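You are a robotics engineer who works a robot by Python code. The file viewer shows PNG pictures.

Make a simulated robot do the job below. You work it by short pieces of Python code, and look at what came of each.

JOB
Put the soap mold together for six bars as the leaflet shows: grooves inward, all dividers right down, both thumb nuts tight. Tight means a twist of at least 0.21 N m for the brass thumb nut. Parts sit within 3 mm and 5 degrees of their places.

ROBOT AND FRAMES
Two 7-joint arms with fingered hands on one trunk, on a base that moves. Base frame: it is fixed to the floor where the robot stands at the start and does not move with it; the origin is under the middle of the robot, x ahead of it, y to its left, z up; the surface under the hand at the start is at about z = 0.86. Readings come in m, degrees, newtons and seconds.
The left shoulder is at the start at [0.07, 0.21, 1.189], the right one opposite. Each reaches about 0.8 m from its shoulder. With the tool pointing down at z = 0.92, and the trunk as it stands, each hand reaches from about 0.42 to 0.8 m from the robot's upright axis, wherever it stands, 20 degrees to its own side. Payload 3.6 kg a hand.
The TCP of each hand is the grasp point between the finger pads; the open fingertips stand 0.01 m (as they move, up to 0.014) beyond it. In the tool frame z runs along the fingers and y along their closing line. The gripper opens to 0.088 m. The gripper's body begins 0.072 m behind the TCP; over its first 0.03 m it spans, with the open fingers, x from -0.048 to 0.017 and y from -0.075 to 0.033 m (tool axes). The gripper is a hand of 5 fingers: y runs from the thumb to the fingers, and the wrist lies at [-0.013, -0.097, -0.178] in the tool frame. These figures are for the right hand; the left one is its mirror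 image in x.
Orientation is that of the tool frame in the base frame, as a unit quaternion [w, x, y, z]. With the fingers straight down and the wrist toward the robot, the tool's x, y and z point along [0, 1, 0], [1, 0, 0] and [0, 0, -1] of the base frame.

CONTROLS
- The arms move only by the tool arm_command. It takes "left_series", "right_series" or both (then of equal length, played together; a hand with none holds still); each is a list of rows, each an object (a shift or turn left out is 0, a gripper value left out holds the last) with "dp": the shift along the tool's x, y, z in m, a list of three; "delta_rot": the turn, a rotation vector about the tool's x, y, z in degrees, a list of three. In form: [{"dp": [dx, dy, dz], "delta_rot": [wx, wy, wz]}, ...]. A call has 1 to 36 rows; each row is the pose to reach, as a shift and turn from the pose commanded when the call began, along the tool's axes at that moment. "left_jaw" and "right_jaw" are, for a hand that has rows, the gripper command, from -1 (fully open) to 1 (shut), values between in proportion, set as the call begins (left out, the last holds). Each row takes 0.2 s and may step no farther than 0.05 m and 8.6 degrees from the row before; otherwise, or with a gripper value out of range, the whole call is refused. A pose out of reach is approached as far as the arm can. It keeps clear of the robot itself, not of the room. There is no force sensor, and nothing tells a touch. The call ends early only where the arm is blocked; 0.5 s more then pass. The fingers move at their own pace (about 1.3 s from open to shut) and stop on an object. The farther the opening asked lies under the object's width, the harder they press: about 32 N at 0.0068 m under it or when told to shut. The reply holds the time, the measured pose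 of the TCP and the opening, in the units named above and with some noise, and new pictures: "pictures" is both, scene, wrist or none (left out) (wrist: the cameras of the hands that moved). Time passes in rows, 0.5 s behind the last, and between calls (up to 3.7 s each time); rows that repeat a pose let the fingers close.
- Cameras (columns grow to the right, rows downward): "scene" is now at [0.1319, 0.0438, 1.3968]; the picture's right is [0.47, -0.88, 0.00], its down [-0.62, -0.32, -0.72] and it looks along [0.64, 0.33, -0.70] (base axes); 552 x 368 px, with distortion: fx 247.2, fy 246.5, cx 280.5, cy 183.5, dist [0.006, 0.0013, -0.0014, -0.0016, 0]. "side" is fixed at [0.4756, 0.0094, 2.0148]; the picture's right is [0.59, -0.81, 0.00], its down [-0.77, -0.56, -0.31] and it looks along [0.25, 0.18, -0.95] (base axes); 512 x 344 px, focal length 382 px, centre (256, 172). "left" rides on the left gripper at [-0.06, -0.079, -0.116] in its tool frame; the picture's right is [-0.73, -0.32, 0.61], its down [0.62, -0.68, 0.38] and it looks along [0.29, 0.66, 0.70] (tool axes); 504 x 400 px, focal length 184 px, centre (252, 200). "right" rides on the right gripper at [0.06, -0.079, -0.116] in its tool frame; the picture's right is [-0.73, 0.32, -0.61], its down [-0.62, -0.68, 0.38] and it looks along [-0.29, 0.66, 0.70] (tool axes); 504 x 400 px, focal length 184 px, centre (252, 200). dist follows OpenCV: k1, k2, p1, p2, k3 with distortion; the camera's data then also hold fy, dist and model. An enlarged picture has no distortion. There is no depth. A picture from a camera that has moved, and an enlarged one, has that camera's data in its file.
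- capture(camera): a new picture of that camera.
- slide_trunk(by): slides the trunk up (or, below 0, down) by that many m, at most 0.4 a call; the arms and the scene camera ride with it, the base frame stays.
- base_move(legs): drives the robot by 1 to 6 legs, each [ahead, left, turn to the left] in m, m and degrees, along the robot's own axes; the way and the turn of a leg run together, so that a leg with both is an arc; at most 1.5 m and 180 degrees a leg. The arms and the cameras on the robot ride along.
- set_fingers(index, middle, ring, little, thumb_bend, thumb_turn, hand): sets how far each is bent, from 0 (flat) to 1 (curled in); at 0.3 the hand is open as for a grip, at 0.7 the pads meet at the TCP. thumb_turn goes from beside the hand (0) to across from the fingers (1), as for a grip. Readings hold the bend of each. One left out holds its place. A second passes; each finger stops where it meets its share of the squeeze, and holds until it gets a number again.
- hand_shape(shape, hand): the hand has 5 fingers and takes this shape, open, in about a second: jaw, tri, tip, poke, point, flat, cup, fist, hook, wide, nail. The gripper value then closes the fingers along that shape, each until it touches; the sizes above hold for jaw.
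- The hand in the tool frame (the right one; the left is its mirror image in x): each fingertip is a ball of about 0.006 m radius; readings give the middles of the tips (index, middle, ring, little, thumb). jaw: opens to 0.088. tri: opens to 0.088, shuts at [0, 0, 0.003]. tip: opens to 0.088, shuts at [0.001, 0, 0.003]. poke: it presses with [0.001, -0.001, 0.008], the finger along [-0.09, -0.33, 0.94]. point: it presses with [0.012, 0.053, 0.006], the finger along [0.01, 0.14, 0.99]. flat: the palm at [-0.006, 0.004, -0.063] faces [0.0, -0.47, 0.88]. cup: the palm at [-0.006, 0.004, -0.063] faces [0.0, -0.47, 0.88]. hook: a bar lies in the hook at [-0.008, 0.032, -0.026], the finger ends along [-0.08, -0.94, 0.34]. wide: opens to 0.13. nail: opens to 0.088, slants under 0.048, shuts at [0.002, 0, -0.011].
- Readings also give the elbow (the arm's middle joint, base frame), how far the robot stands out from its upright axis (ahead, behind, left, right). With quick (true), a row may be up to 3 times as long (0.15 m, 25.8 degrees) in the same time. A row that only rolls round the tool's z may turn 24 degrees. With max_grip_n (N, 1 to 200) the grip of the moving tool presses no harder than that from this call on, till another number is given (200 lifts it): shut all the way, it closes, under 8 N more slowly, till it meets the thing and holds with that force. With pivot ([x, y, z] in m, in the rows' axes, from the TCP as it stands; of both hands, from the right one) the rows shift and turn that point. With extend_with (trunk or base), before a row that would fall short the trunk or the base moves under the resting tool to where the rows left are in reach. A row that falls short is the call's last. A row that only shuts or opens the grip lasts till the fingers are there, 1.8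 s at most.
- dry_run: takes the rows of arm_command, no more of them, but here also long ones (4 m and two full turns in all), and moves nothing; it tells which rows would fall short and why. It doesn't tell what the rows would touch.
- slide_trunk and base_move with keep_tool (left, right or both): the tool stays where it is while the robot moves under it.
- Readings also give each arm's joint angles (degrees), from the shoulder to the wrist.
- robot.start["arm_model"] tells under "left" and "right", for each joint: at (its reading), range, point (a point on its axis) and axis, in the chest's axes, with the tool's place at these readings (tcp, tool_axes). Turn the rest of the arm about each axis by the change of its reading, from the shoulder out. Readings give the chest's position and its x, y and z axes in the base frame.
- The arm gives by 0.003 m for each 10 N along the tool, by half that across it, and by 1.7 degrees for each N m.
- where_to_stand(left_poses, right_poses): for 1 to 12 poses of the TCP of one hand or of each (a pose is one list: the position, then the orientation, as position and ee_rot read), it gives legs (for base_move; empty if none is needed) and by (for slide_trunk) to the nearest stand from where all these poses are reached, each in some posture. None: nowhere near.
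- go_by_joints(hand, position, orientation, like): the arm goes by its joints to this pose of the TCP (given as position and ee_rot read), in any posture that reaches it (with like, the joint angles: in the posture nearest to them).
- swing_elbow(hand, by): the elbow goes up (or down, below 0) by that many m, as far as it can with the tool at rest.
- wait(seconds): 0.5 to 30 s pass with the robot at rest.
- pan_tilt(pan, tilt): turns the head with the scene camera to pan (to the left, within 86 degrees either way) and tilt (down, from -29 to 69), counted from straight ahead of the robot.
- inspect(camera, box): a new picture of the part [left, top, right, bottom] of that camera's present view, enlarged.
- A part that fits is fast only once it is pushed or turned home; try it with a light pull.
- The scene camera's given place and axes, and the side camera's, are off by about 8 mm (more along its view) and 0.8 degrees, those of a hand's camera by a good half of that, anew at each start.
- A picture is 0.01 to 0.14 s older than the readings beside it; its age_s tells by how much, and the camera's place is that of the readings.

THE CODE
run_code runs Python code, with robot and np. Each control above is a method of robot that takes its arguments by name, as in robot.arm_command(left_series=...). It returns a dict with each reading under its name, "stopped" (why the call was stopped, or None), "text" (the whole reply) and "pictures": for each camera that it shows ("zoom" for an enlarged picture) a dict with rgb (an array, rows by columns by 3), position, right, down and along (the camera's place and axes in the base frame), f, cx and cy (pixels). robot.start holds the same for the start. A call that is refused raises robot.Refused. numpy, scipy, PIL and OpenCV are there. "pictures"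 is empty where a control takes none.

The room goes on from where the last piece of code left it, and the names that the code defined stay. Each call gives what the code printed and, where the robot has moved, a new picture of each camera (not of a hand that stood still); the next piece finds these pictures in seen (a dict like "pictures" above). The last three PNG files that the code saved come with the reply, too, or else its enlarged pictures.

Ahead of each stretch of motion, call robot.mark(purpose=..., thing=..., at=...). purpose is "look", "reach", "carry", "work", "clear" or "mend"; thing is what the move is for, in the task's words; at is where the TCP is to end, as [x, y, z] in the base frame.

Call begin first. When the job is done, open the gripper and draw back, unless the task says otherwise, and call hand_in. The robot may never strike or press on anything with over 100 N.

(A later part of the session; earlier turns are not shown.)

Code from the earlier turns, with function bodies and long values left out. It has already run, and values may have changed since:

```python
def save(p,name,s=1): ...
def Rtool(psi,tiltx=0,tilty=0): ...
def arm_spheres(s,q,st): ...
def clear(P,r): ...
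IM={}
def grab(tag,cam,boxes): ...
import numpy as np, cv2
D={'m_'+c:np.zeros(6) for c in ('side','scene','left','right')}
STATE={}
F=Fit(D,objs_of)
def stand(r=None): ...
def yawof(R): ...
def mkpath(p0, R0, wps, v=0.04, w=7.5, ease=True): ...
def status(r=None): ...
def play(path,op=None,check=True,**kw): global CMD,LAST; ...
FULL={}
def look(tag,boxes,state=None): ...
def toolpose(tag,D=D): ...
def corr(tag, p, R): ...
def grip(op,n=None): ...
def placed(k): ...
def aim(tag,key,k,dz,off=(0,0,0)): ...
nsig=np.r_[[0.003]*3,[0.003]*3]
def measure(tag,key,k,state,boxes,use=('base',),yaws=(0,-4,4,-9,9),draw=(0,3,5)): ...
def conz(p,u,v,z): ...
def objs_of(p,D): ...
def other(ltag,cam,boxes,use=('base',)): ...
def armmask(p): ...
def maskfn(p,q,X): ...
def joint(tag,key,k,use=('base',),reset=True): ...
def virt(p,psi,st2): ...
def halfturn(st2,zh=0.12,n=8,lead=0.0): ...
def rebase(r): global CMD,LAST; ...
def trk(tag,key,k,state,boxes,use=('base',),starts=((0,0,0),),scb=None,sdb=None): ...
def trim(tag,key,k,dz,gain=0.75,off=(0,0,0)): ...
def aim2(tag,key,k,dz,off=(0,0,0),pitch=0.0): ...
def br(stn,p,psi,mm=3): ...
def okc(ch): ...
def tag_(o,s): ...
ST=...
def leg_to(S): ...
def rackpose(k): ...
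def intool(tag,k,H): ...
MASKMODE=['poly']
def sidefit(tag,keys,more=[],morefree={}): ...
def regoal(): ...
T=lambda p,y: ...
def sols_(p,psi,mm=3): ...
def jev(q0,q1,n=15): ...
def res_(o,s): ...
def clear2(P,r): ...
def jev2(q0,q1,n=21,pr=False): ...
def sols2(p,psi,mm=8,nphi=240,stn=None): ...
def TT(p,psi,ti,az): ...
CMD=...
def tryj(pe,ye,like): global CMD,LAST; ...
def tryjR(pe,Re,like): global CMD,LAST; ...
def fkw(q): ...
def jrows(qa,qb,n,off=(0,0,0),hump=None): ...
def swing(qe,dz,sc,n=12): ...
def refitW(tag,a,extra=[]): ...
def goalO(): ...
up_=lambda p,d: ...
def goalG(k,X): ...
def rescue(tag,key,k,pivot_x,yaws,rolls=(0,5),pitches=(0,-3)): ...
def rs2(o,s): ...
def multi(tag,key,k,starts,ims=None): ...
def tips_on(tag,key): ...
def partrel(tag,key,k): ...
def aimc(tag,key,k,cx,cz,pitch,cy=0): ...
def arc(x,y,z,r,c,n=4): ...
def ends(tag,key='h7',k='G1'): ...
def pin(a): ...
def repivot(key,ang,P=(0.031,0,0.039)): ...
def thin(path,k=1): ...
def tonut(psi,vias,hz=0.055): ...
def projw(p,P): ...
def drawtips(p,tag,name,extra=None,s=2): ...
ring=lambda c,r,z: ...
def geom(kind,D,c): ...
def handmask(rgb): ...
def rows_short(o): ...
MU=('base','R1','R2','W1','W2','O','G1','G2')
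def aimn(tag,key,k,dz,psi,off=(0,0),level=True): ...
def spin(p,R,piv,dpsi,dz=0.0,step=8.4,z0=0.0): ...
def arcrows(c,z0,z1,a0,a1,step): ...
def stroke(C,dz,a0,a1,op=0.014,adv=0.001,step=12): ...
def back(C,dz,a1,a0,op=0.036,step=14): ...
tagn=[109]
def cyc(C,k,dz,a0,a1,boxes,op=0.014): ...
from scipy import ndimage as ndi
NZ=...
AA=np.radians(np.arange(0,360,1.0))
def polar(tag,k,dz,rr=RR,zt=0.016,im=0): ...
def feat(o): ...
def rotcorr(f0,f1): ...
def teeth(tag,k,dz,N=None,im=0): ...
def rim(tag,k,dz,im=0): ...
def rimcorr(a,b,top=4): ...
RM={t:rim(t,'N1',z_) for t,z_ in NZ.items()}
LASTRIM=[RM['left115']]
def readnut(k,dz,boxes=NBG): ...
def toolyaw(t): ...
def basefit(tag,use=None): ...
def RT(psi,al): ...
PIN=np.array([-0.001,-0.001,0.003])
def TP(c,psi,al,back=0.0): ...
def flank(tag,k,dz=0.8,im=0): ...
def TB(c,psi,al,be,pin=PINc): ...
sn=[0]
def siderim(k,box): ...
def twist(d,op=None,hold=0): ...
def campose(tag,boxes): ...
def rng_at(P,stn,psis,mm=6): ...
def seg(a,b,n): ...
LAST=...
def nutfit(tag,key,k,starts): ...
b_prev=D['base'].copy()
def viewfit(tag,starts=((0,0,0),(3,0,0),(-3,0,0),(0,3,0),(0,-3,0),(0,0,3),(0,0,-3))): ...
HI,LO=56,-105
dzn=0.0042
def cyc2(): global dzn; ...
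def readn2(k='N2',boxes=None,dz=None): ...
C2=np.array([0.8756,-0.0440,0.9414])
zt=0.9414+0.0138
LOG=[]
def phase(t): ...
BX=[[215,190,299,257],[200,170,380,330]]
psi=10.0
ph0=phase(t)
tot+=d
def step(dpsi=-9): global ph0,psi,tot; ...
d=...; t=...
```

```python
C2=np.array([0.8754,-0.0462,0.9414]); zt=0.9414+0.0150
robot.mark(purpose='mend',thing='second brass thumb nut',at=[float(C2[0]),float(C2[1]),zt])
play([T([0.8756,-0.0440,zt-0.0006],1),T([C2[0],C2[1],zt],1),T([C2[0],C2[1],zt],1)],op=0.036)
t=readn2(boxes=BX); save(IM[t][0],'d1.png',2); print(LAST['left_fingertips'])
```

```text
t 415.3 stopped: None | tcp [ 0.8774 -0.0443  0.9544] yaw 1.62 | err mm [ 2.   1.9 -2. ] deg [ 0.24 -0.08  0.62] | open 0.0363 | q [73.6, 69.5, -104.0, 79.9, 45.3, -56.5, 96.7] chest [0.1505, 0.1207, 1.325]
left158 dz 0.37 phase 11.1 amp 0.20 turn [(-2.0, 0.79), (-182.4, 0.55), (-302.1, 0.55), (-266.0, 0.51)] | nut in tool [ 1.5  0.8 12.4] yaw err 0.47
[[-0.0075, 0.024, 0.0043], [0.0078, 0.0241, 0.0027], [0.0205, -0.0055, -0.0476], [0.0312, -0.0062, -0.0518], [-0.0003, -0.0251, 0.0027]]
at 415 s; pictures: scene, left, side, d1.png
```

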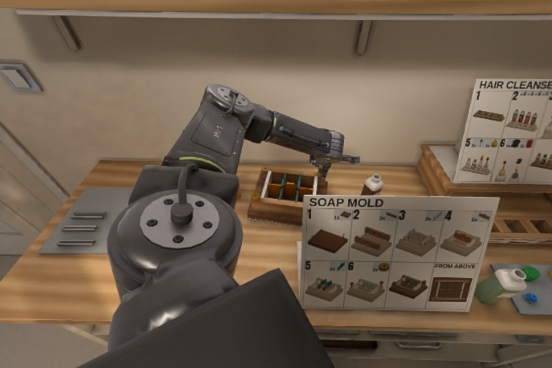

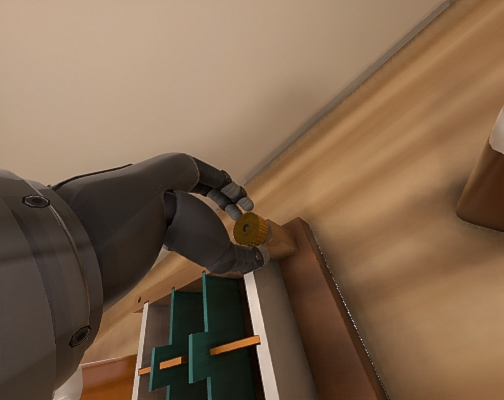

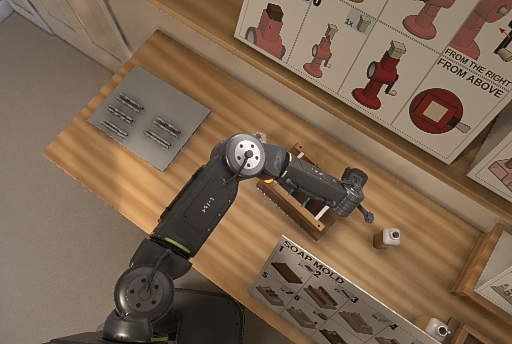

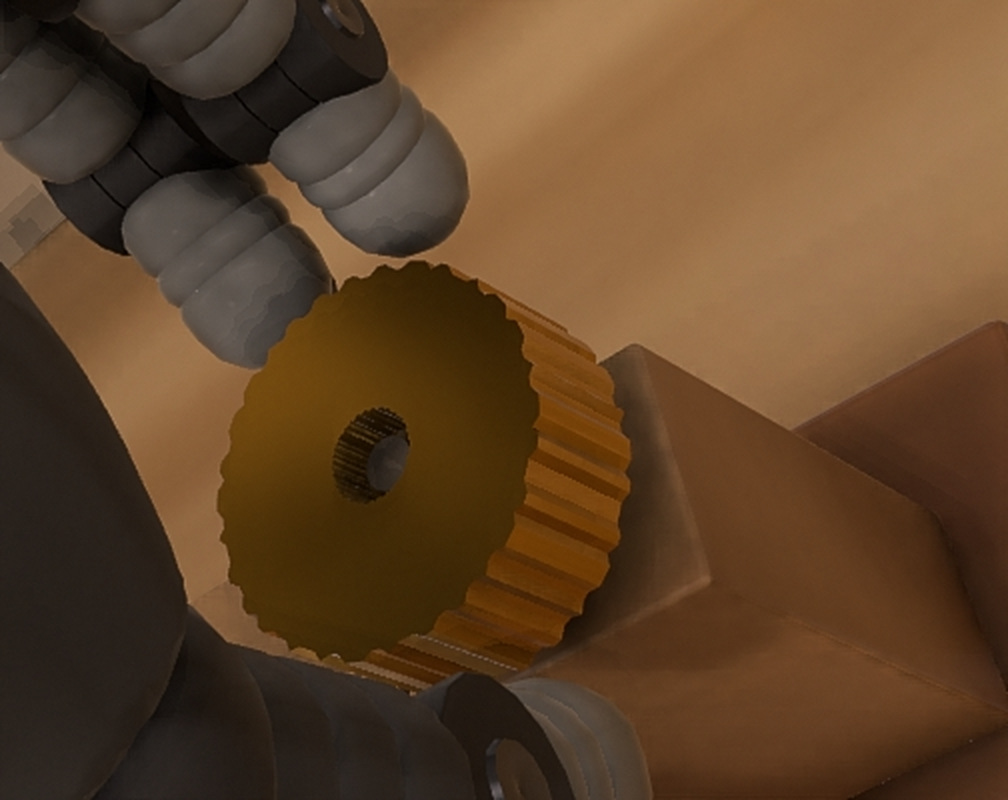

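```python
psi=1.0; ph0=phase('left158'); tot=0; LOG=[]
robot.mark(purpose='work',thing='second brass thumb nut',at=[float(C2[0]),float(C2[1]),zt])
grip(0.0165); print(LAST['left_fingertips'][:2],LAST['left_fingertips'][4])
t=readn2(boxes=BX); d=((phase(t)-ph0+6)%12)-6; ph0=phase(t); tot+=d; print('on closing',round(d,1))
for i in range(2):
    d,nt,t=step()
    if abs(nt[0]-0.001)>0.003: break
save(IM[t][0],'d1.png',2)
```

```text
t 417.0 stopped: None | tcp [ 0.8773 -0.0448  0.9544] yaw 1.46 | err mm [ 1.9  1.4 -2. ] deg [ 0.16 -0.16  0.46] | open 0.0182 | q [73.6, 69.5, -104.0, 79.9, 45.2, -56.5, 96.8] chest [0.1504, 0.1206, 1.325]
[[-0.0078, 0.015, 0.0031], [0.0095, 0.0159, 0.0025]] [0.0002, -0.016, 0.0019]
left159 dz 0.32 phase 11.1 amp 0.19 turn [(-0.3, 0.72), (-48.3, 0.52), (-36.0, 0.52), (-179.6, 0.5)] | nut in tool [ 2.1  0.9 12.5] yaw err 0.44
on closing -0.0
t 418.7 stopped: None | tcp [ 0.8772 -0.0445  0.9546] yaw -7.62 | err mm [ 1.8  1.7 -1.8] deg [ 0.32 -0.02  0.38] | open 0.019 | q [73.3, 71.7, -104.0, 81.2, 44.6, -50.3, 89.1] chest [0.151, 0.1212, 1.325]
left160 dz 0.25 phase 2.0 amp 0.20 turn [(-8.7, 0.87), (-333.5, 0.5), (-165.1, 0.48), (-69.0, 0.48)] | nut in tool [ 1.8  0.9 12.7] yaw err 0.26
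   >>> psi -8.0 nut turned -9.1 total -9.1 [-0.0087, 0.0153, 0.0024] [0.0076, 0.0163, 0.0029] [0.0002, -0.016, 0.0019]
t 419.6 stopped: None | tcp [ 0.8775 -0.0446  0.9545] yaw -16.26 | err mm [ 2.1  1.6 -1.9] deg [ 0.3  -0.21  0.74] | open 0.0191 | q [72.9, 73.3, -104.1, 81.1, 45.7, -43.6, 80.5] chest [0.1506, 0.1209, 1.3254]
left161 dz 0.19 phase 6.6 amp 0.20 turn [(-7.6, 0.82), (-211.4, 0.51), (-319.5, 0.47), (-307.4, 0.47)] | nut in tool [ 2.   0.6 12.6] yaw err 0.50
   >>> psi -17.0 nut turned -7.4 total -16.5 [-0.0081, 0.0159, 0.0026] [0.0076, 0.0163, 0.0029] [0.0002, -0.016, 0.0019]
at 420 s; pictures: scene, left, side, d1.png
```

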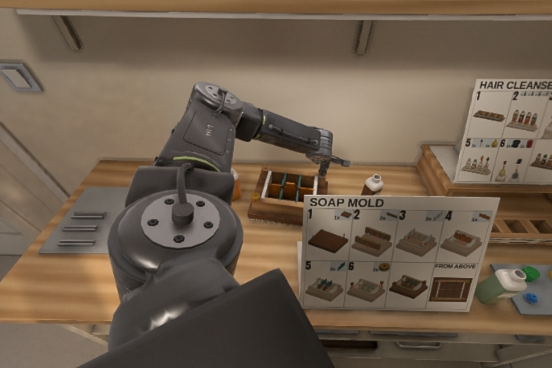

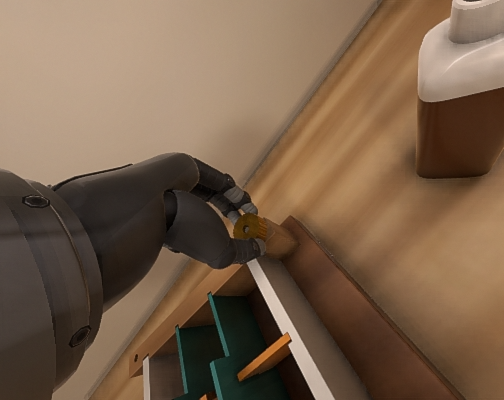

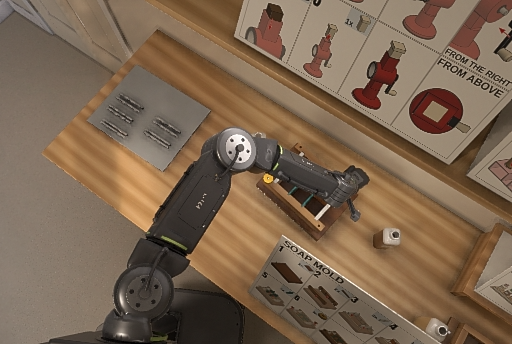

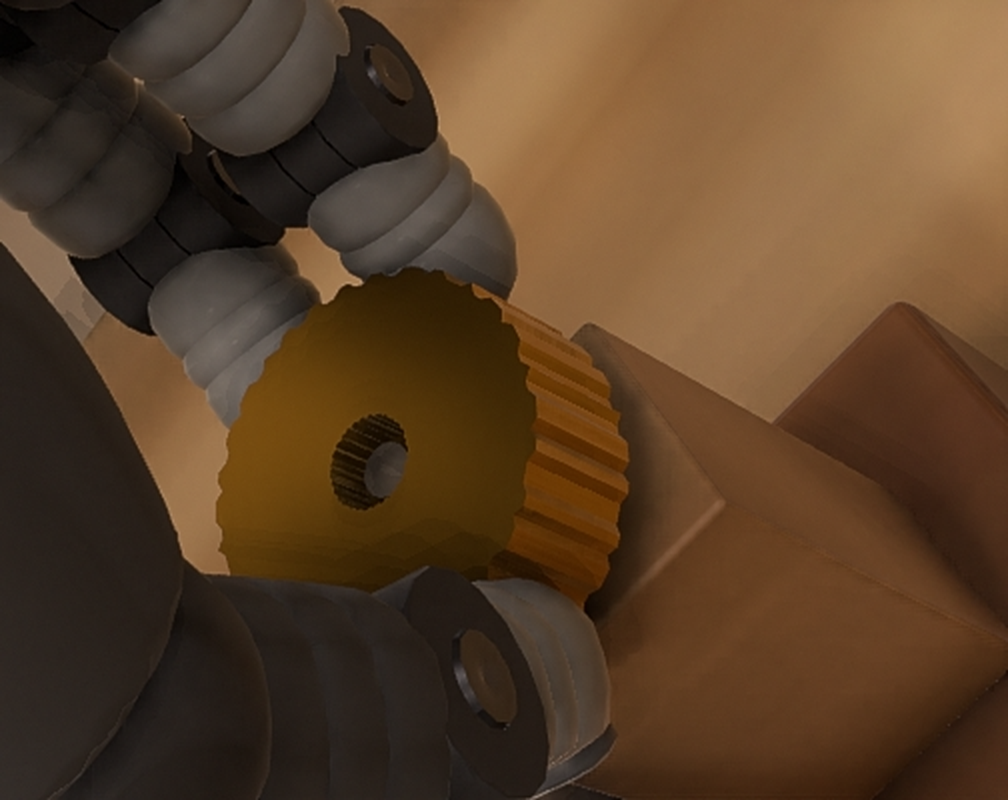

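```python
BX=[[215,190,299,257],[200,150,380,310]]
for i in range(4):
    d,nt,t=step()
    if d>-2.0 or abs(nt[0]-0.0015)>0.003: break
save(IM[t][0],'d1.png',2)
```

```text
t 420.3 stopped: None | tcp [ 0.8778 -0.0446  0.9547] yaw -25.58 | err mm [ 2.4  1.6 -1.7] deg [0.19 0.12 0.42] | open 0.019 | q [72.9, 74.8, -104.4, 80.5, 49.2, -36.4, 69.4] chest [0.1508, 0.121, 1.3254]
left162 dz 0.25 phase 9.6 amp 0.21 turn [(-9.0, 0.91), (-165.2, 0.5), (-224.8, 0.48), (-129.8, 0.48)] | nut in tool [ 1.9  0.2 12.7] yaw err 0.25
   >>> psi -26.0 nut turned -9.0 total -25.5 [-0.0081, 0.0159, 0.0026] [0.0079, 0.0151, 0.0026] [0.0001, -0.0185, 0.002]
t 421.1 stopped: None | tcp [ 0.8786 -0.0435  0.9561] yaw -34.56 | err mm [ 3.2  2.7 -0.3] deg [ 0.   -0.26  0.44] | open 0.0195 | q [73.0, 75.9, -105.2, 79.2, 55.1, -29.5, 56.6] chest [0.1508, 0.1206, 1.3254]
left163 dz 0.26 phase 2.2 amp 0.21 turn [(-7.7, 0.86), (-151.8, 0.54), (-91.0, 0.53), (-163.2, 0.52)] | nut in tool [ 1.7 -0.7 12.5] yaw err 0.48
   >>> psi -35.0 nut turned -7.5 total -33.0 [-0.0075, 0.0146, 0.0027] [0.0079, 0.0151, 0.0026] [-0.0006, -0.0184, 0.0026]
t 421.9 stopped: None | tcp [ 0.8787 -0.0439  0.9563] yaw -43.23 | err mm [ 3.3  2.3 -0.1] deg [ 0.26 -0.02  0.77] | open 0.0194 | q [73.8, 76.0, -106.5, 76.5, 68.8, -24.0, 36.5] chest [0.1504, 0.1209, 1.3254]
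left164 dz 0.28 phase 3.9 amp 0.21 turn [(-10.1, 0.83), (-334.3, 0.62), (-298.7, 0.56), (-274.7, 0.53)] | nut in tool [ 1.8 -1.  12.5] yaw err 0.65
   >>> psi -44.0 nut turned -10.2 total -43.2 [-0.0074, 0.014, 0.0028] [0.0079, 0.0151, 0.0026] [0.0004, -0.0184, 0.0037]
t 422.7 stopped: None | tcp [ 0.8784 -0.0438  0.9563] yaw -52.55 | err mm [ 3.   2.4 -0.1] deg [0.43 0.15 0.45] | open 0.0194 | q [73.2, 75.9, -106.0, 73.3, 89.6, -21.2, 8.6] chest [0.1508, 0.1207, 1.3254]
left165 dz -0.18 phase 6.9 amp 0.21 turn [(-9.0, 0.92), (-45.2, 0.61), (-188.9, 0.55), (-80.8, 0.53)] | nut in tool [ 1.8 -0.7 12.6] yaw err 0.15
   >>> psi -53.0 nut turned -9.0 total -52.2 [-0.0074, 0.014, 0.0028] [0.0079, 0.0151, 0.0026] [0.0004, -0.0184, 0.0037]
at 423 s; pictures: scene, left, side, d1.png
```

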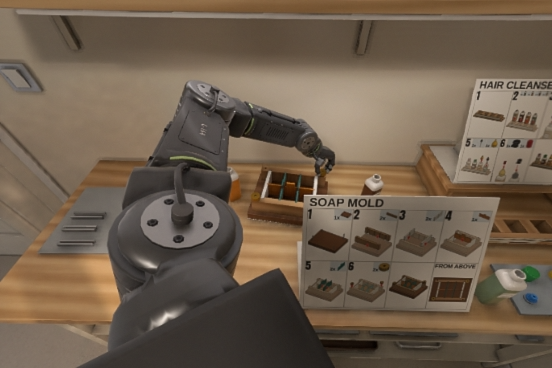

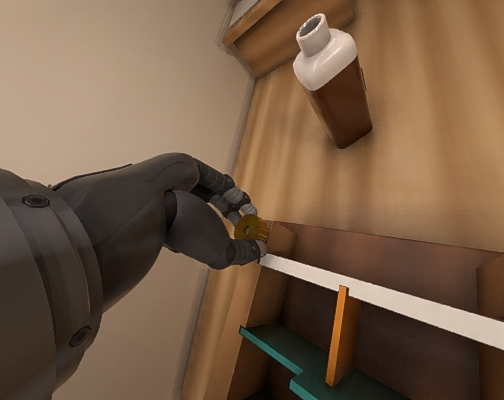

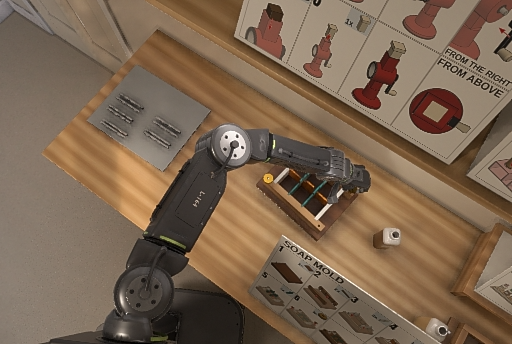

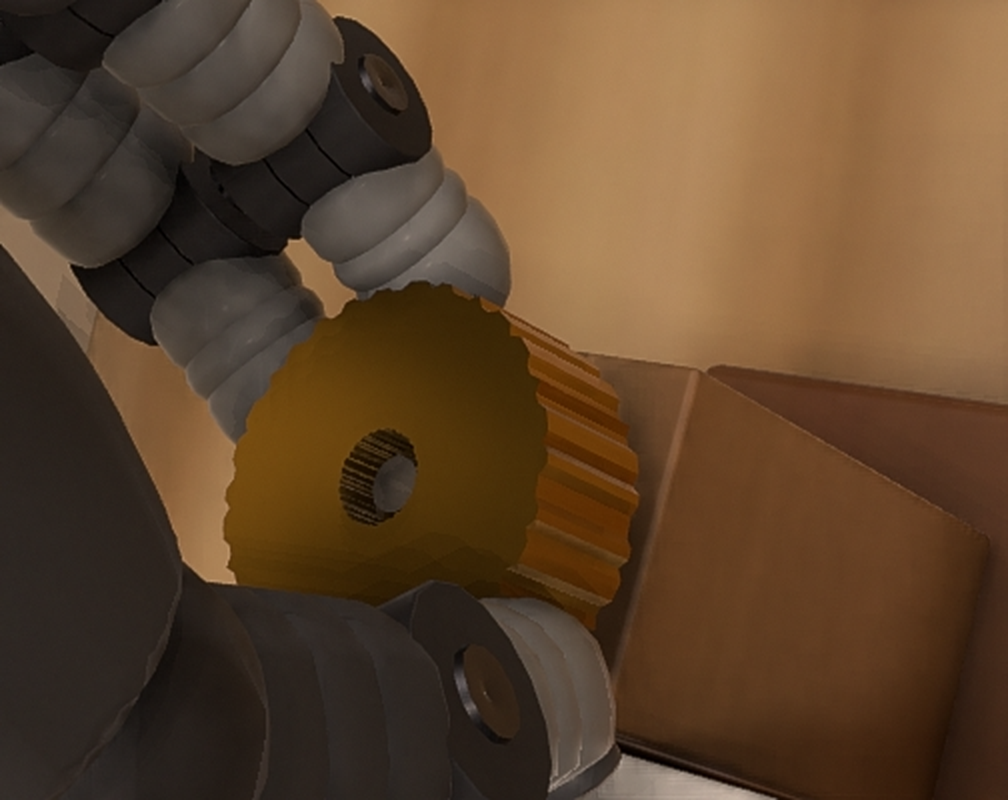

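```python
def step2(dpsi,boxes):
    global psi,tot
    psi+=dpsi
    play([T([C2[0],C2[1],zt],psi)]); tp=LAST['left_fingertips']
    prev=LASTRIM[0]; t=readn2(boxes=boxes)
    c=[x for x in rimcorr(prev,RM[t],30) if x[0]>dpsi-5 or x[0]<-356]; d=c[0][0]; d=d+360 if d<-300 else d; tot+=d
    Rt,tt=toolpose(t); nt=Rt.T@(placed('N2')[1]-tt)
    print('   >>> psi',psi,'nut turned %.1f total %.1f'%(d,tot),tp[0],tp[1],tp[4]); LOG.append((psi,tot,t))
    return d,nt,t
C2=np.array([0.8748,-0.0464,0.9414])
BX=[[215,190,299,257],[220,150,400,320]]
for i in range(3):
    d,nt,t=step2(-16,BX)
    if d>-12.5: break
save(IM[t][0],'d1.png',2)
```

```text
t 423.6 stopped: None | tcp [ 0.8785 -0.0437  0.9563] yaw -68.32 | err mm [ 3.7  2.7 -0.1] deg [ 0.06 -0.34  0.68] | open 0.0194 | q [64.9, 74.5, -95.1, 65.8, 120.8, -27.0, -37.4] chest [0.151, 0.121, 1.3254]
left166 dz 0.74 phase 5.5 amp 0.18 turn [(-13.5, 0.83), (-193.6, 0.58), (-48.9, 0.53), (-337.0, 0.5)] | nut in tool [ 1.5 -0.7 13. ] yaw err 0.30
   >>> psi -69.0 nut turned -13.5 total -65.7 [-0.0074, 0.014, 0.0028] [0.0079, 0.0151, 0.0026] [-0.0015, -0.018, 0.0032]
t 424.4 stopped: None | tcp [ 0.879  -0.0437  0.9564] yaw -84.15 | err mm [4.2 2.7 0. ] deg [ 0.24 -0.33  0.84] | open 0.0193 | q [59.4, 70.4, -85.8, 54.8, 133.4, -40.8, -65.4] chest [0.1511, 0.121, 1.3254]
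left167 dz 1.16 phase 3.3 amp 0.18 turn [(-14.2, 0.72), (-302.9, 0.47), (-50.3, 0.47), (-193.8, 0.44)] | nut in tool [ 0.5 -1.  12.8] yaw err 0.57
   >>> psi -85.0 nut turned -14.2 total -79.9 [-0.0081, 0.0152, 0.0029] [0.0076, 0.0142, 0.0029] [-0.0008, -0.0189, 0.0028]
t 425.3 stopped: None | tcp [ 0.877  -0.0444  0.9562] yaw -100.21 | err mm [ 2.2  2.  -0.2] deg [-0.25 -0.21  0.79] | open 0.0195 | q [58.6, 62.9, -80.2, 38.4, 136.8, -58.4, -86.7] chest [0.1506, 0.1204, 1.3254]
left168 dz 0.99 phase 6.6 amp 0.17 turn [(-9.3, 0.58), (-297.4, 0.44), (-332.7, 0.43), (-309.1, 0.4)] | nut in tool [ 0.1 -0.9 12.9] yaw err 0.41
   >>> psi -101.0 nut turned -9.3 total -89.2 [-0.0081, 0.0152, 0.0029] [0.0076, 0.0142, 0.0029] [-0.0033, -0.0179, 0.0034]
at 425 s; pictures: scene, left, side, d1.png
```

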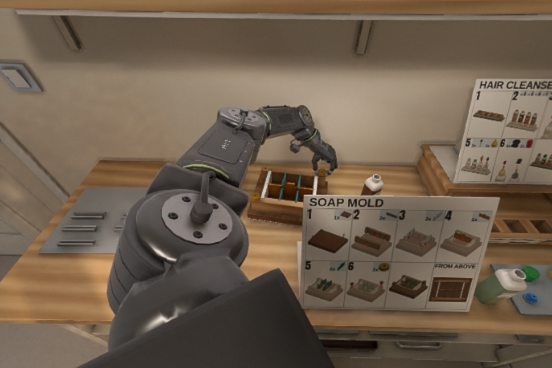

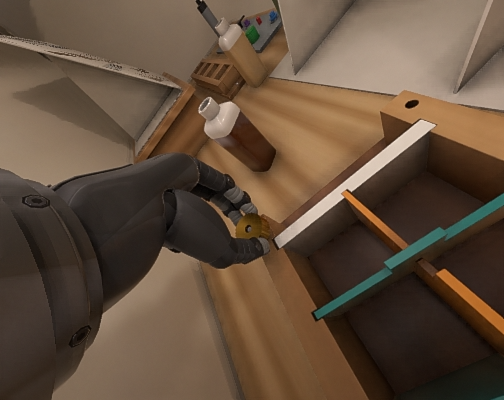

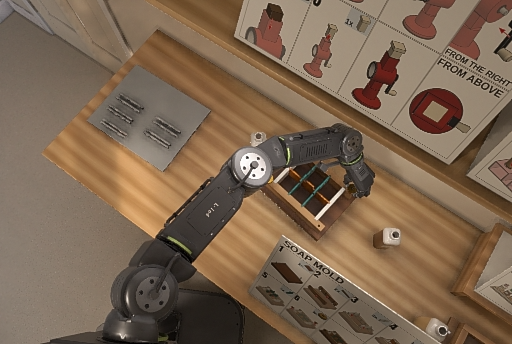

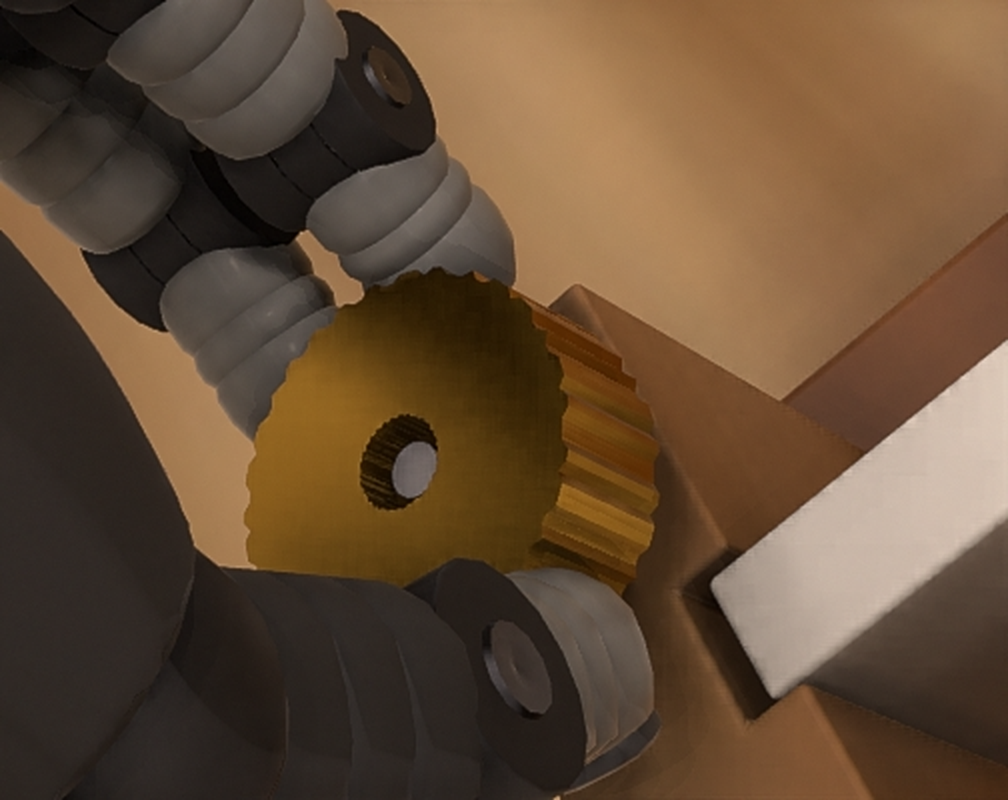

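```python
def sols3(p,R,stn,mm=1,nphi=120):
    global Rtool
    keep=Rtool
    try:
        Rtool=lambda *a,**k: R
        return sols2(p,0,mm=mm,nphi=nphi,stn=stn)
    finally: Rtool=keep
st=stand(); KC2=placed('N2')[1]+np.array([0,0,0.0112])
for al in (55,):
  for ps in (-55,-65,-75,-90,-105,-120,-130):
    p,R=TB(KC2,ps,al,4)
    Q=[q for q in sols3(p,R,st) if q[5]<0 and q[2]<0 and q[0]>0 and q[1]>25]
    cl=[clear(*arm_spheres('left',q,st)[:2]) for q in Q]
    o=np.argsort([c_[0] for c_ in cl])
    cam=p+R@np.array([-0.064,-0.089,-0.126])
    print(al,ps,len(Q),[(round(float(cl[i][0]),3),cl[i][1],np.round(Q[i]).astype(int).tolist()) for i in (o[0],o[len(o)//2],o[-1])] if len(Q) else '', 'cam',np.round(cam,3))
p0,R0=CMD[0].copy(),CMD[1].copy()
OFF2=np.array([-0.0028,-0.003,0.0])
for ps in (-70,-80):
    hv=TB(KC2+OFF2+[0,0,0.016],ps,55,4); hv=(hv[0]-hv[1][:,2]*0.010,hv[1])
    pa=mkpath(p0,R0,[(p0+[0,0,0.02],R0),hv],v=0.03,w=8)
    fol=[TB(KC2+OFF2,ps-x,55,4) for x in (0,10,20,30,40,50)]
    print(ps,len(pa),okc(pa+fol)[1][:150])
```

```text
55 -55 33 [(-0.009, 'leaf', [9, 34, -2, 85, -19, -61, -5]), (0.011, 'leaf', [31, 61, -56, 85, 0, -66, 31]), (0.031, 'leaf', [91, 55, -145, 85, 19, -60, 67])] cam [ 0.711 -0.053  0.981]
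55 -65 30 [(0.007, 'leaf', [4, 38, -1, 89, -11, -53, -10]), (0.022, 'leaf', [26, 65, -53, 89, -2, -56, 29]), (0.032, 'leaf', [90, 61, -143, 89, 7, -55, 65])] cam [ 0.712 -0.023  0.981]
55 -75 23 [(0.028, 'leaf', [0, 53, -12, 90, -3, -44, -1]), (0.034, 'leaf', [29, 71, -62, 90, -5, -46, 33]), (0.038, 'leaf', [91, 65, -145, 90, -4, -48, 66])] cam [0.718 0.005 0.981]
55 -90 15 [(0.061, 'leaf', [1, 68, -27, 90, -4, -26, 13]), (0.062, 'leaf', [76, 76, -124, 90, -23, -32, 61]), (0.062, 'leaf', [41, 77, -81, 90, -18, -29, 45])] cam [0.735 0.045 0.981]
55 -105 11 [(0.083, 'table', [3, 75, -34, 85, -25, -7, 33]), (0.083, 'table', [43, 80, -85, 85, -56, -14, 77]), (0.083, 'table', [88, 76, -140, 85, -61, -23, 93])] cam [0.762 0.079 0.981]
55 -120 9 [(0.083, 'table', [87, 76, -142, 76, -111, -27, 136]), (0.083, 'table', [59, 80, -105, 76, -129, -20, 145]), (0.083, 'table', [21, 79, -58, 76, -158, -15, 165])] cam [0.798 0.105 0.981]
55 -130 11 [(0.083, 'table', [85, 73, -143, 68, -130, -37, 151]), (0.083, 'table', [3, 70, -25, 68, 154, -31, -164]), (0.083, 'table', [42, 78, -84, 68, -162, -30, 169])] cam [0.824 0.117 0.981]
-70 10 every row is in reach
-80 9 every row is in reach
at 425 s; pictures: scene, side
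```

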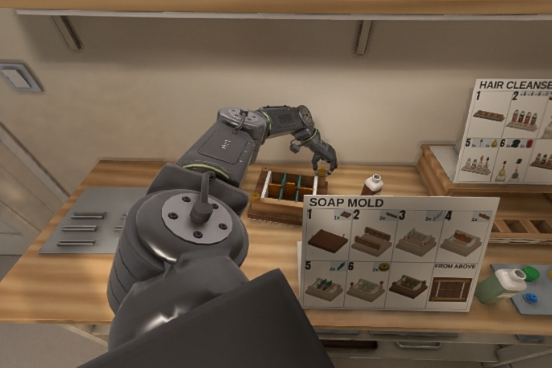

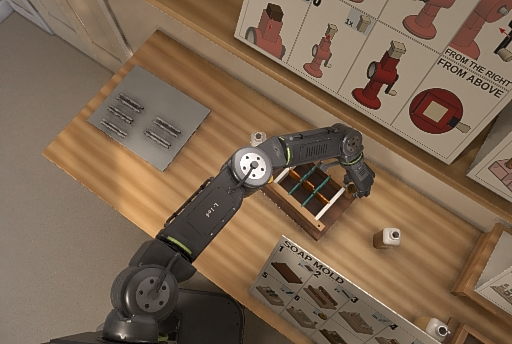

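```python
PSK=-76
hv=TB(KC2+OFF2+[0,0,0.016],PSK,55,4); hv=(hv[0]-hv[1][:,2]*0.010,hv[1])
pa=[(p0+[0,0,0.001],R0)]+mkpath(p0+[0,0,0.001],R0,[(p0+[0,0,0.02],R0),hv],v=0.03,w=8)
robot.mark(purpose='reach',thing='second brass thumb nut',at=[float(x) for x in TB(KC2+OFF2,PSK,55,4)[0]])
play(pa,op=0.040)
r=robot.hand_shape(shape='tip',hand='left'); LAST=r; status(r)
print(clear(*arm_spheres('left',np.array(LAST['left_joint angles']),stand())[:2]))
MASKMODE[0]='auto'
t=readn2(boxes=[[235,195,319,262],[200,100,420,290]])
Rt,tt=toolpose(t); print('knurl centre in tool',np.round(Rt.T@(KC2-tt)*1000,1))
F.draw(IM[t][0],'d1.png',2,list(MU)+['N2']); F.draw(FULL[t],'d2.png',2,list(MU)+['N2'])
SB2=[329,180,375,211]
z=robot.inspect(camera='side',box=SB2); save(z['pictures']['zoom'],'d3.png',2)
```

```text
t 428.1 stopped: None | tcp [ 0.8668 -0.0466  0.9747] yaw -75.49 | err mm [ 2.2  1.8 -1.7] deg [-0.02  0.12  0.52] | open 0.0394 | q [56.6, 76.1, -93.4, 96.5, -2.3, -48.9, 41.0] chest [0.1506, 0.1197, 1.3241]
t 429.0 stopped: None | tcp [ 0.8661 -0.0458  0.9773] yaw -75.49 | err mm [1.5 2.6 0.9] deg [-0.24 -0.17  0.5 ] | open 0.0812 | q [56.6, 76.1, -93.4, 96.7, -2.2, -49.1, 40.9] chest [0.1505, 0.1198, 1.3241]
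(np.float64(0.03199022008976885), 'leaf')
left169 dz 0.50 phase 6.7 amp 0.12 turn [(-252.4, 0.39), (-241.2, 0.37), (-228.8, 0.34), (-359.3, 0.34)] | nut in tool [-20.3   3.   29.1] yaw err 0.02
knurl centre in tool [-10.5   1.6  22.9]
at 429 s; pictures: scene, left, side, d1.png, d2.png, d3.png
```

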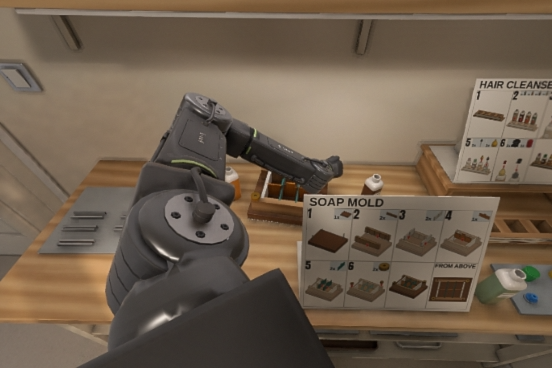

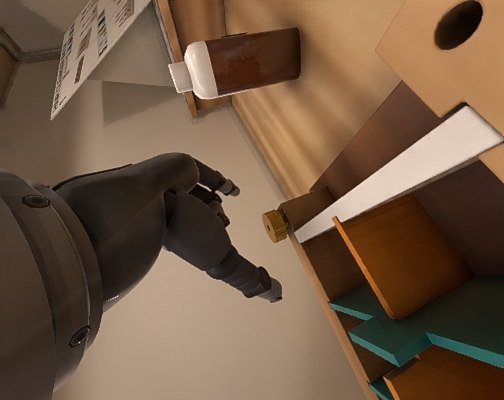

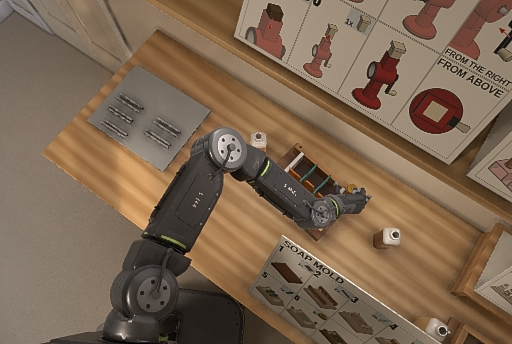

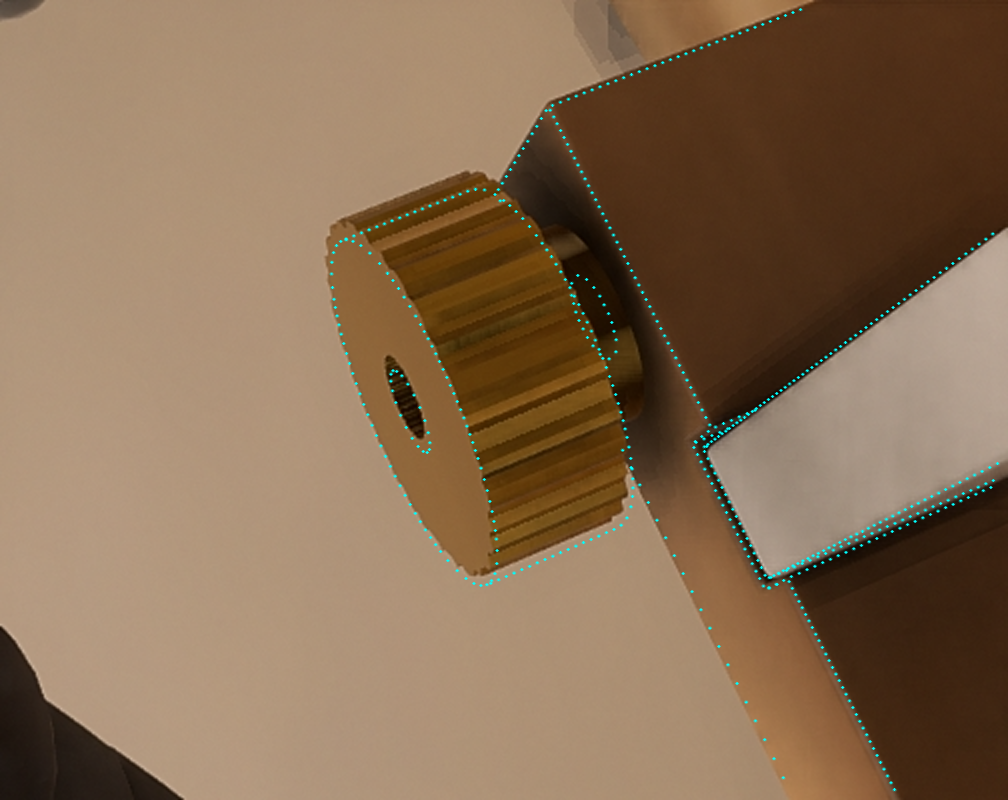

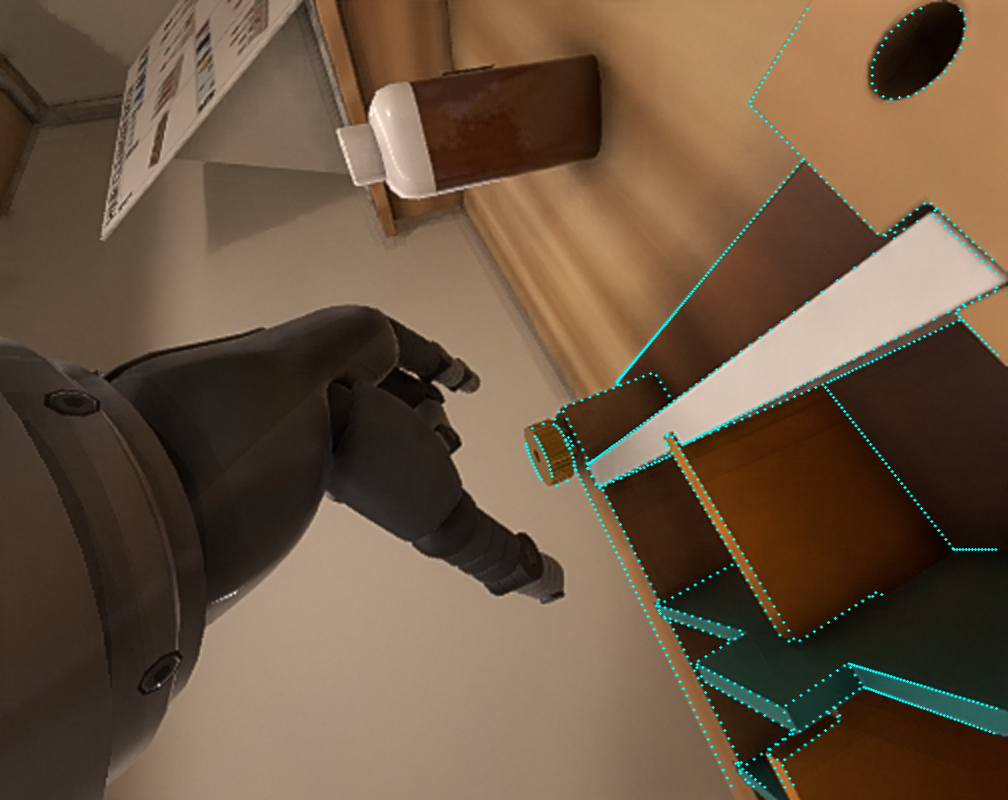

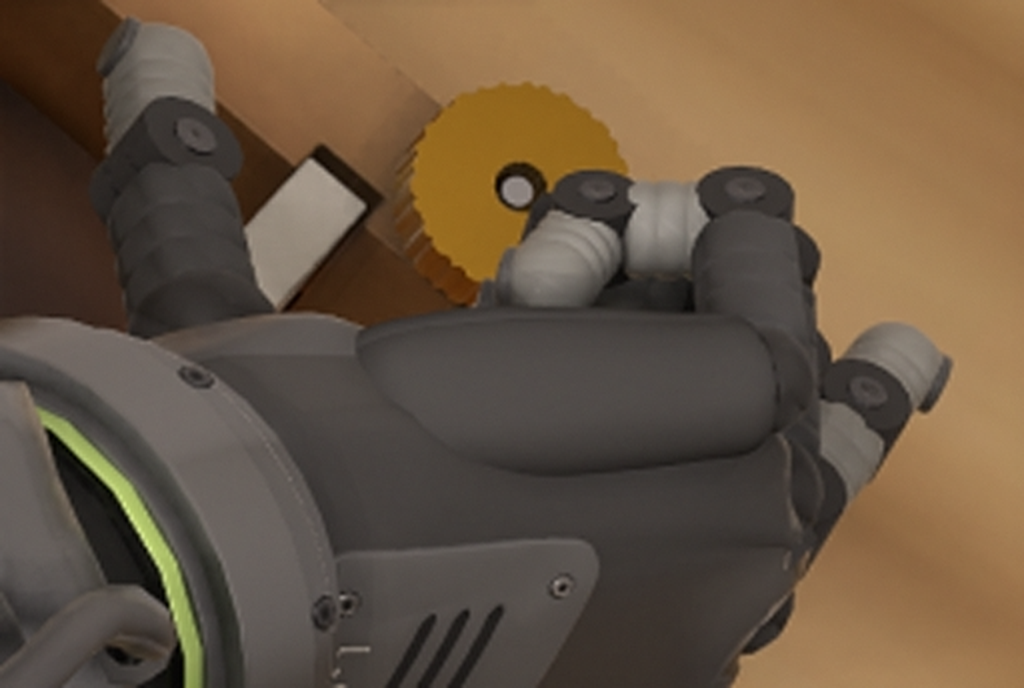

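```python
D['in_N2'][0]=-0.0991; D['in_N2'][2]=0.0495+0.0006
KC2=placed('N2')[1]+np.array([0,0,0.0105])
xh=Rtool(PSK)[:,0]
ptrue,Rk=TB(KC2+0.0022*xh,PSK,55,4,pin=np.array([-0.0008,-0.0008,0.003]))
pg,Rg_=corr(t,ptrue,Rk); print(np.round(pg,4))
play([((CMD[0]+pg)/2+np.array([0,0,0.002]),Rg_),(pg+(CMD[0]-pg)*0.15,Rg_),(pg,Rg_),(pg,Rg_)],op=0.038)
def tipcheck(k,KC,psi):
    t='left%d'%tagn[0]; tagn[0]+=1
    look(t,[[210,185,294,252],[220,110,440,300]],ST); viewfit(t)
    Rt,tt=toolpose(t); tp=np.array(LAST['left_fingertips'])[[0,4]]@Rt.T+tt
    print(t,'tips vs knurl centre (ahead, across, up)',np.round((tp-KC)@Rtool(psi)*[1,1,-1]*1000,1).tolist())
    drawtips(IM[t][0],t,'d1.png',np.r_[ring(KC,0.0141,0.0055),ring(KC,0.0141,-0.0055)])
    return t
MASKMODE[0]='poly'
t=tipcheck('N2',KC2,PSK)
def siderim2(k,box,refit=True):
    tg_='sd%d'%sn[0]; sn[0]+=1
    IM[tg_]=[]; STATE[tg_]=dict(ST); D['n_'+tg_]=np.zeros(6)
    grab(tg_,'side',[box,[250,140,335,197],[290,160,375,217]])
    if refit: F.run(IM[tg_][1:],{'base':(None,np.array([0.01,0.01,1e-5,0.1,1e-5,1e-5]))},rads=(16,10,6,4,3,2),use=list(MU),verbose=False)
    rr=np.arange(0.0110,0.0175,0.0001); o=polar(tg_,k,0.7,rr=rr)
    ref=np.median(o[:8].reshape(-1,3)[(o[:8,:,2]<0.3*o[:8,:,0]).reshape(-1)],axis=0)
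    d=np.abs(np.log((o+8)/(ref+8))).sum(-1); far=np.maximum(d[-8:].mean(0),0.3)
    y=np.clip((1-d/far[None]-0.25)/0.5,0,1)
    r=0.0110+np.minimum.accumulate(y,axis=0).sum(0)*0.0001
    grey=(np.abs(o[-12:,:,0]-o[-12:,:,2]).mean(0)<22)
    v=(d[:8].max(0)<0.35)&(r>0.0125)&(r<0.0162)&(d[-8:].min(0)>0.3)&~grey
    v=ndi.binary_erosion(v,iterations=3,border_value=1).astype(float)
    sm=ndi.gaussian_filter1d(r*v,8,mode='wrap')/np.maximum(ndi.gaussian_filter1d(v,8,mode='wrap'),1e-3)
    f=(r-sm)*v*1000; c=(f*np.exp(30j*AA)).sum(); RM[tg_]=(f,v)
    ph=np.degrees(np.angle(c))/30; by=np.degrees(D['base'][3])
    print(tg_,'phase rel base %.2f'%((ph-by)%12),'amp %.2f'%(abs(c)/max(v.sum(),1)*2),'n',int(v.sum()),'| base',np.round(D['base'][:2]*1000,1),round(by,2))
    return tg_
s5=siderim2('N2',SB2); save(IM[s5][0],'d3.png',2); print(rimcorr(RM['left168'],RM[s5],5))
```

```text
[ 0.8773 -0.0473  0.9559]
t 430.6 stopped: None | tcp [ 0.8786 -0.0454  0.954 ] yaw -75.49 | err mm [ 1.3  1.9 -1.9] deg [-0.08 -0.24  0.51] | open 0.038 | q [54.4, 73.3, -93.3, 90.4, -4.9, -45.7, 44.0] chest [0.1506, 0.1197, 1.3241]
left170 tips vs knurl centre (ahead, across, up) [[3.1, 25.8, -3.5], [3.3, -23.1, 1.6]]
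sd5 phase rel base 7.74 amp 0.16 n 159 | base [820.2  64.2] 82.95
[(-272.8, 0.65), (-237.5, 0.63), (-249.3, 0.62), (-261.3, 0.56), (-296.3, 0.54)]
at 431 s; pictures: scene, left, side, d1.png, d3.png
```

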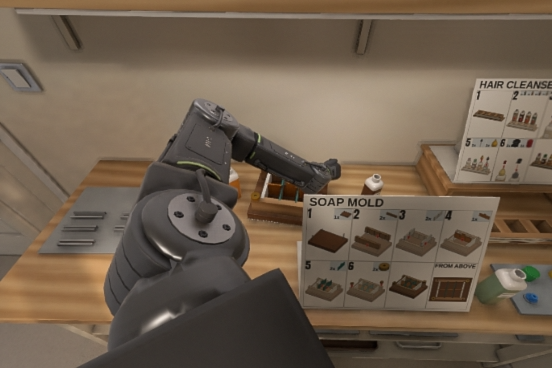

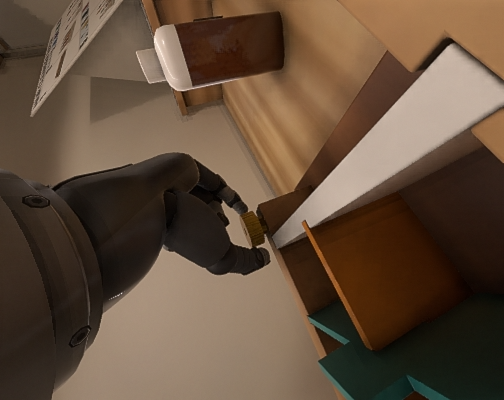

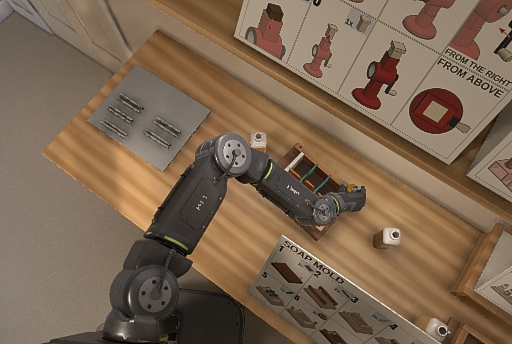

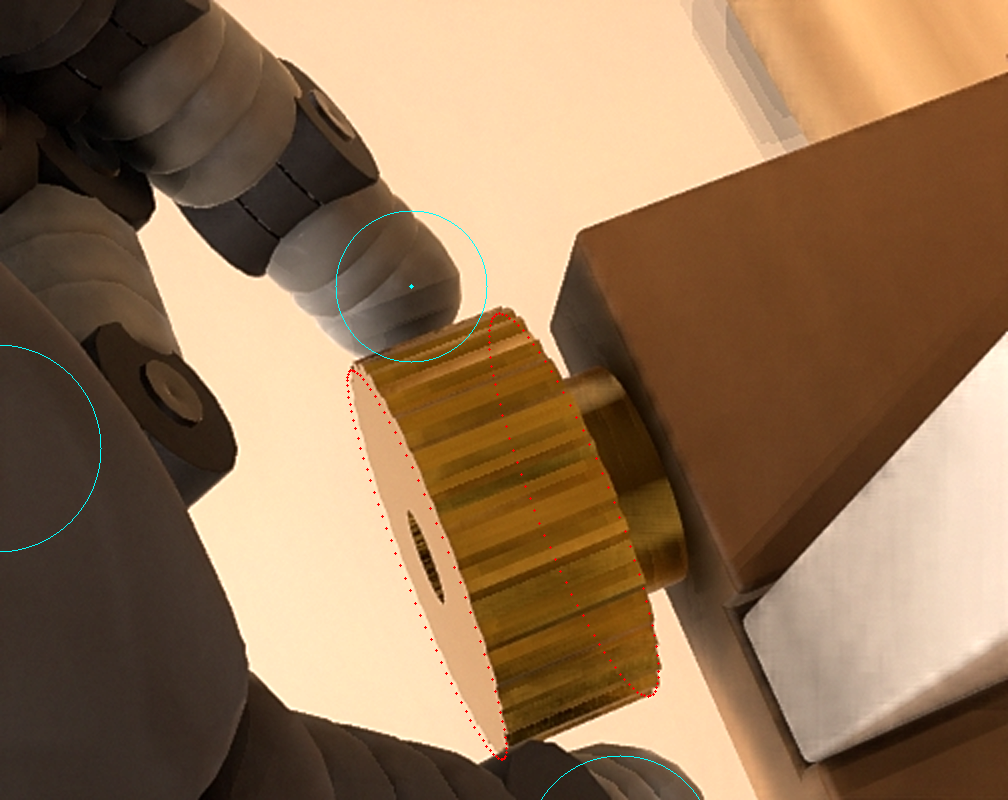

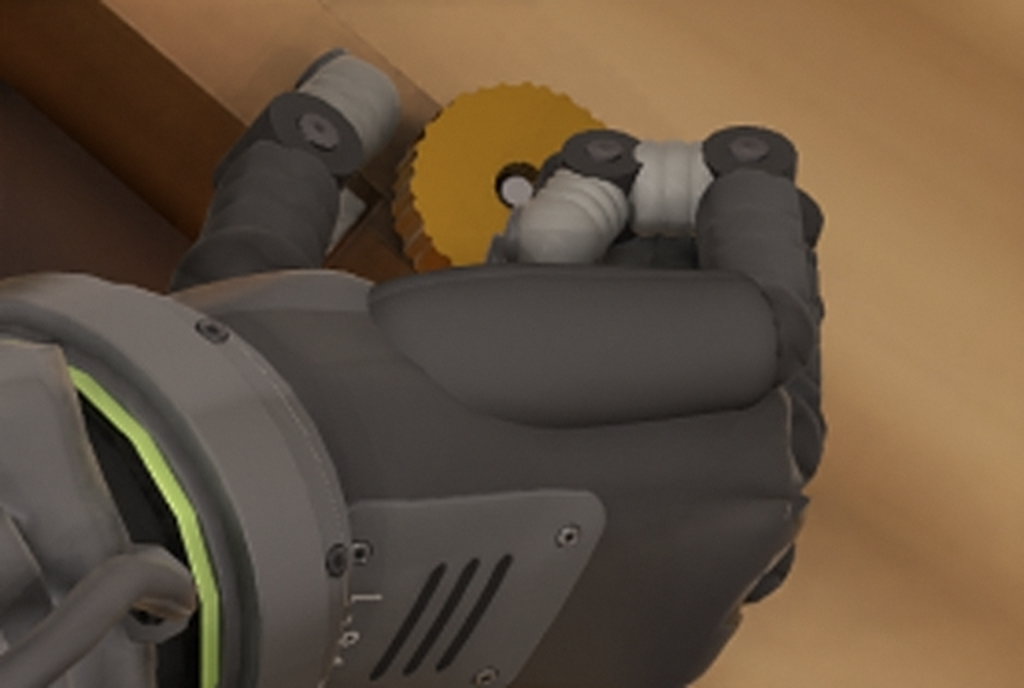

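```python
D['base'][:]=b_prev
yh=Rtool(PSK)[:,1]
pn=CMD[0]-0.001*xh-0.0013*yh+np.array([0,0,0.0005])
robot.mark(purpose='work',thing='second brass thumb nut',at=[float(x) for x in pn])
s5=siderim2('N2',SB2,refit=False)
play([(pn,CMD[1].copy())]*2)
grip(0.014); print(LAST['left_fingertips'][0],LAST['left_fingertips'][4])
s6=siderim2('N2',SB2,refit=False); t=tipcheck('N2',KC2,PSK)
piv=CMD[0]+CMD[1]@PIN-0.002*xh
def tw(d,step=8.4,**kw):
    pa=spin(CMD[0],CMD[1],piv,d,step=step)
    play(pa,**kw); print(LAST['left_fingertips'][0],LAST['left_fingertips'][4])
tw(-8)
s7=siderim2('N2',SB2,refit=False); t=tipcheck('N2',KC2,PSK-8); save(IM[s7][0],'d3.png',2)
```

```text
sd6 phase rel base 0.59 amp 0.09 n 130 | base [819.2  64.9] 82.56
t 431.4 stopped: None | tcp [ 0.8784 -0.0439  0.9565] yaw -75.44 | err mm [2.4 2.4 0.1] deg [-0.01  0.03  0.57] | open 0.038 | q [54.5, 73.7, -93.3, 91.0, -4.8, -46.0, 43.9] chest [0.1506, 0.1198, 1.3241]
t 432.8 stopped: None | tcp [ 0.8806 -0.0427  0.9555] yaw -75.38 | err mm [ 4.6  3.6 -0.9] deg [ 0.11 -0.12  0.63] | open 0.0199 | q [54.4, 73.7, -93.3, 90.8, -4.8, -46.0, 44.0] chest [0.1512, 0.1205, 1.3239]
[0.0001, 0.0164, 0.0034] [-0.0001, -0.0151, 0.0024]
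sd7 phase rel base 2.65 amp 0.16 n 67 | base [819.2  64.9] 82.56
left171 tips vs knurl centre (ahead, across, up) [[5.0, 15.1, -1.4], [4.0, -16.3, 1.3]]
t 433.7 stopped: None | tcp [ 0.8811 -0.0431  0.9557] yaw -83.05 | err mm [ 5.3  3.2 -0.7] deg [ 0.3  -0.25  0.95] | open 0.0192 | q [53.3, 76.2, -93.2, 90.8, -10.8, -37.8, 44.9] chest [0.1516, 0.1207, 1.324]
[0.0001, 0.0164, 0.0034] [-0.0012, -0.0162, 0.0015]
sd8 phase rel base 0.78 amp 0.12 n 48 | base [819.2  64.9] 82.56
left172 tips vs knurl centre (ahead, across, up) [[5.7, 14.9, -1.1], [3.0, -17.6, 1.4]]
at 434 s; pictures: scene, left, side, d1.png, d3.png
```

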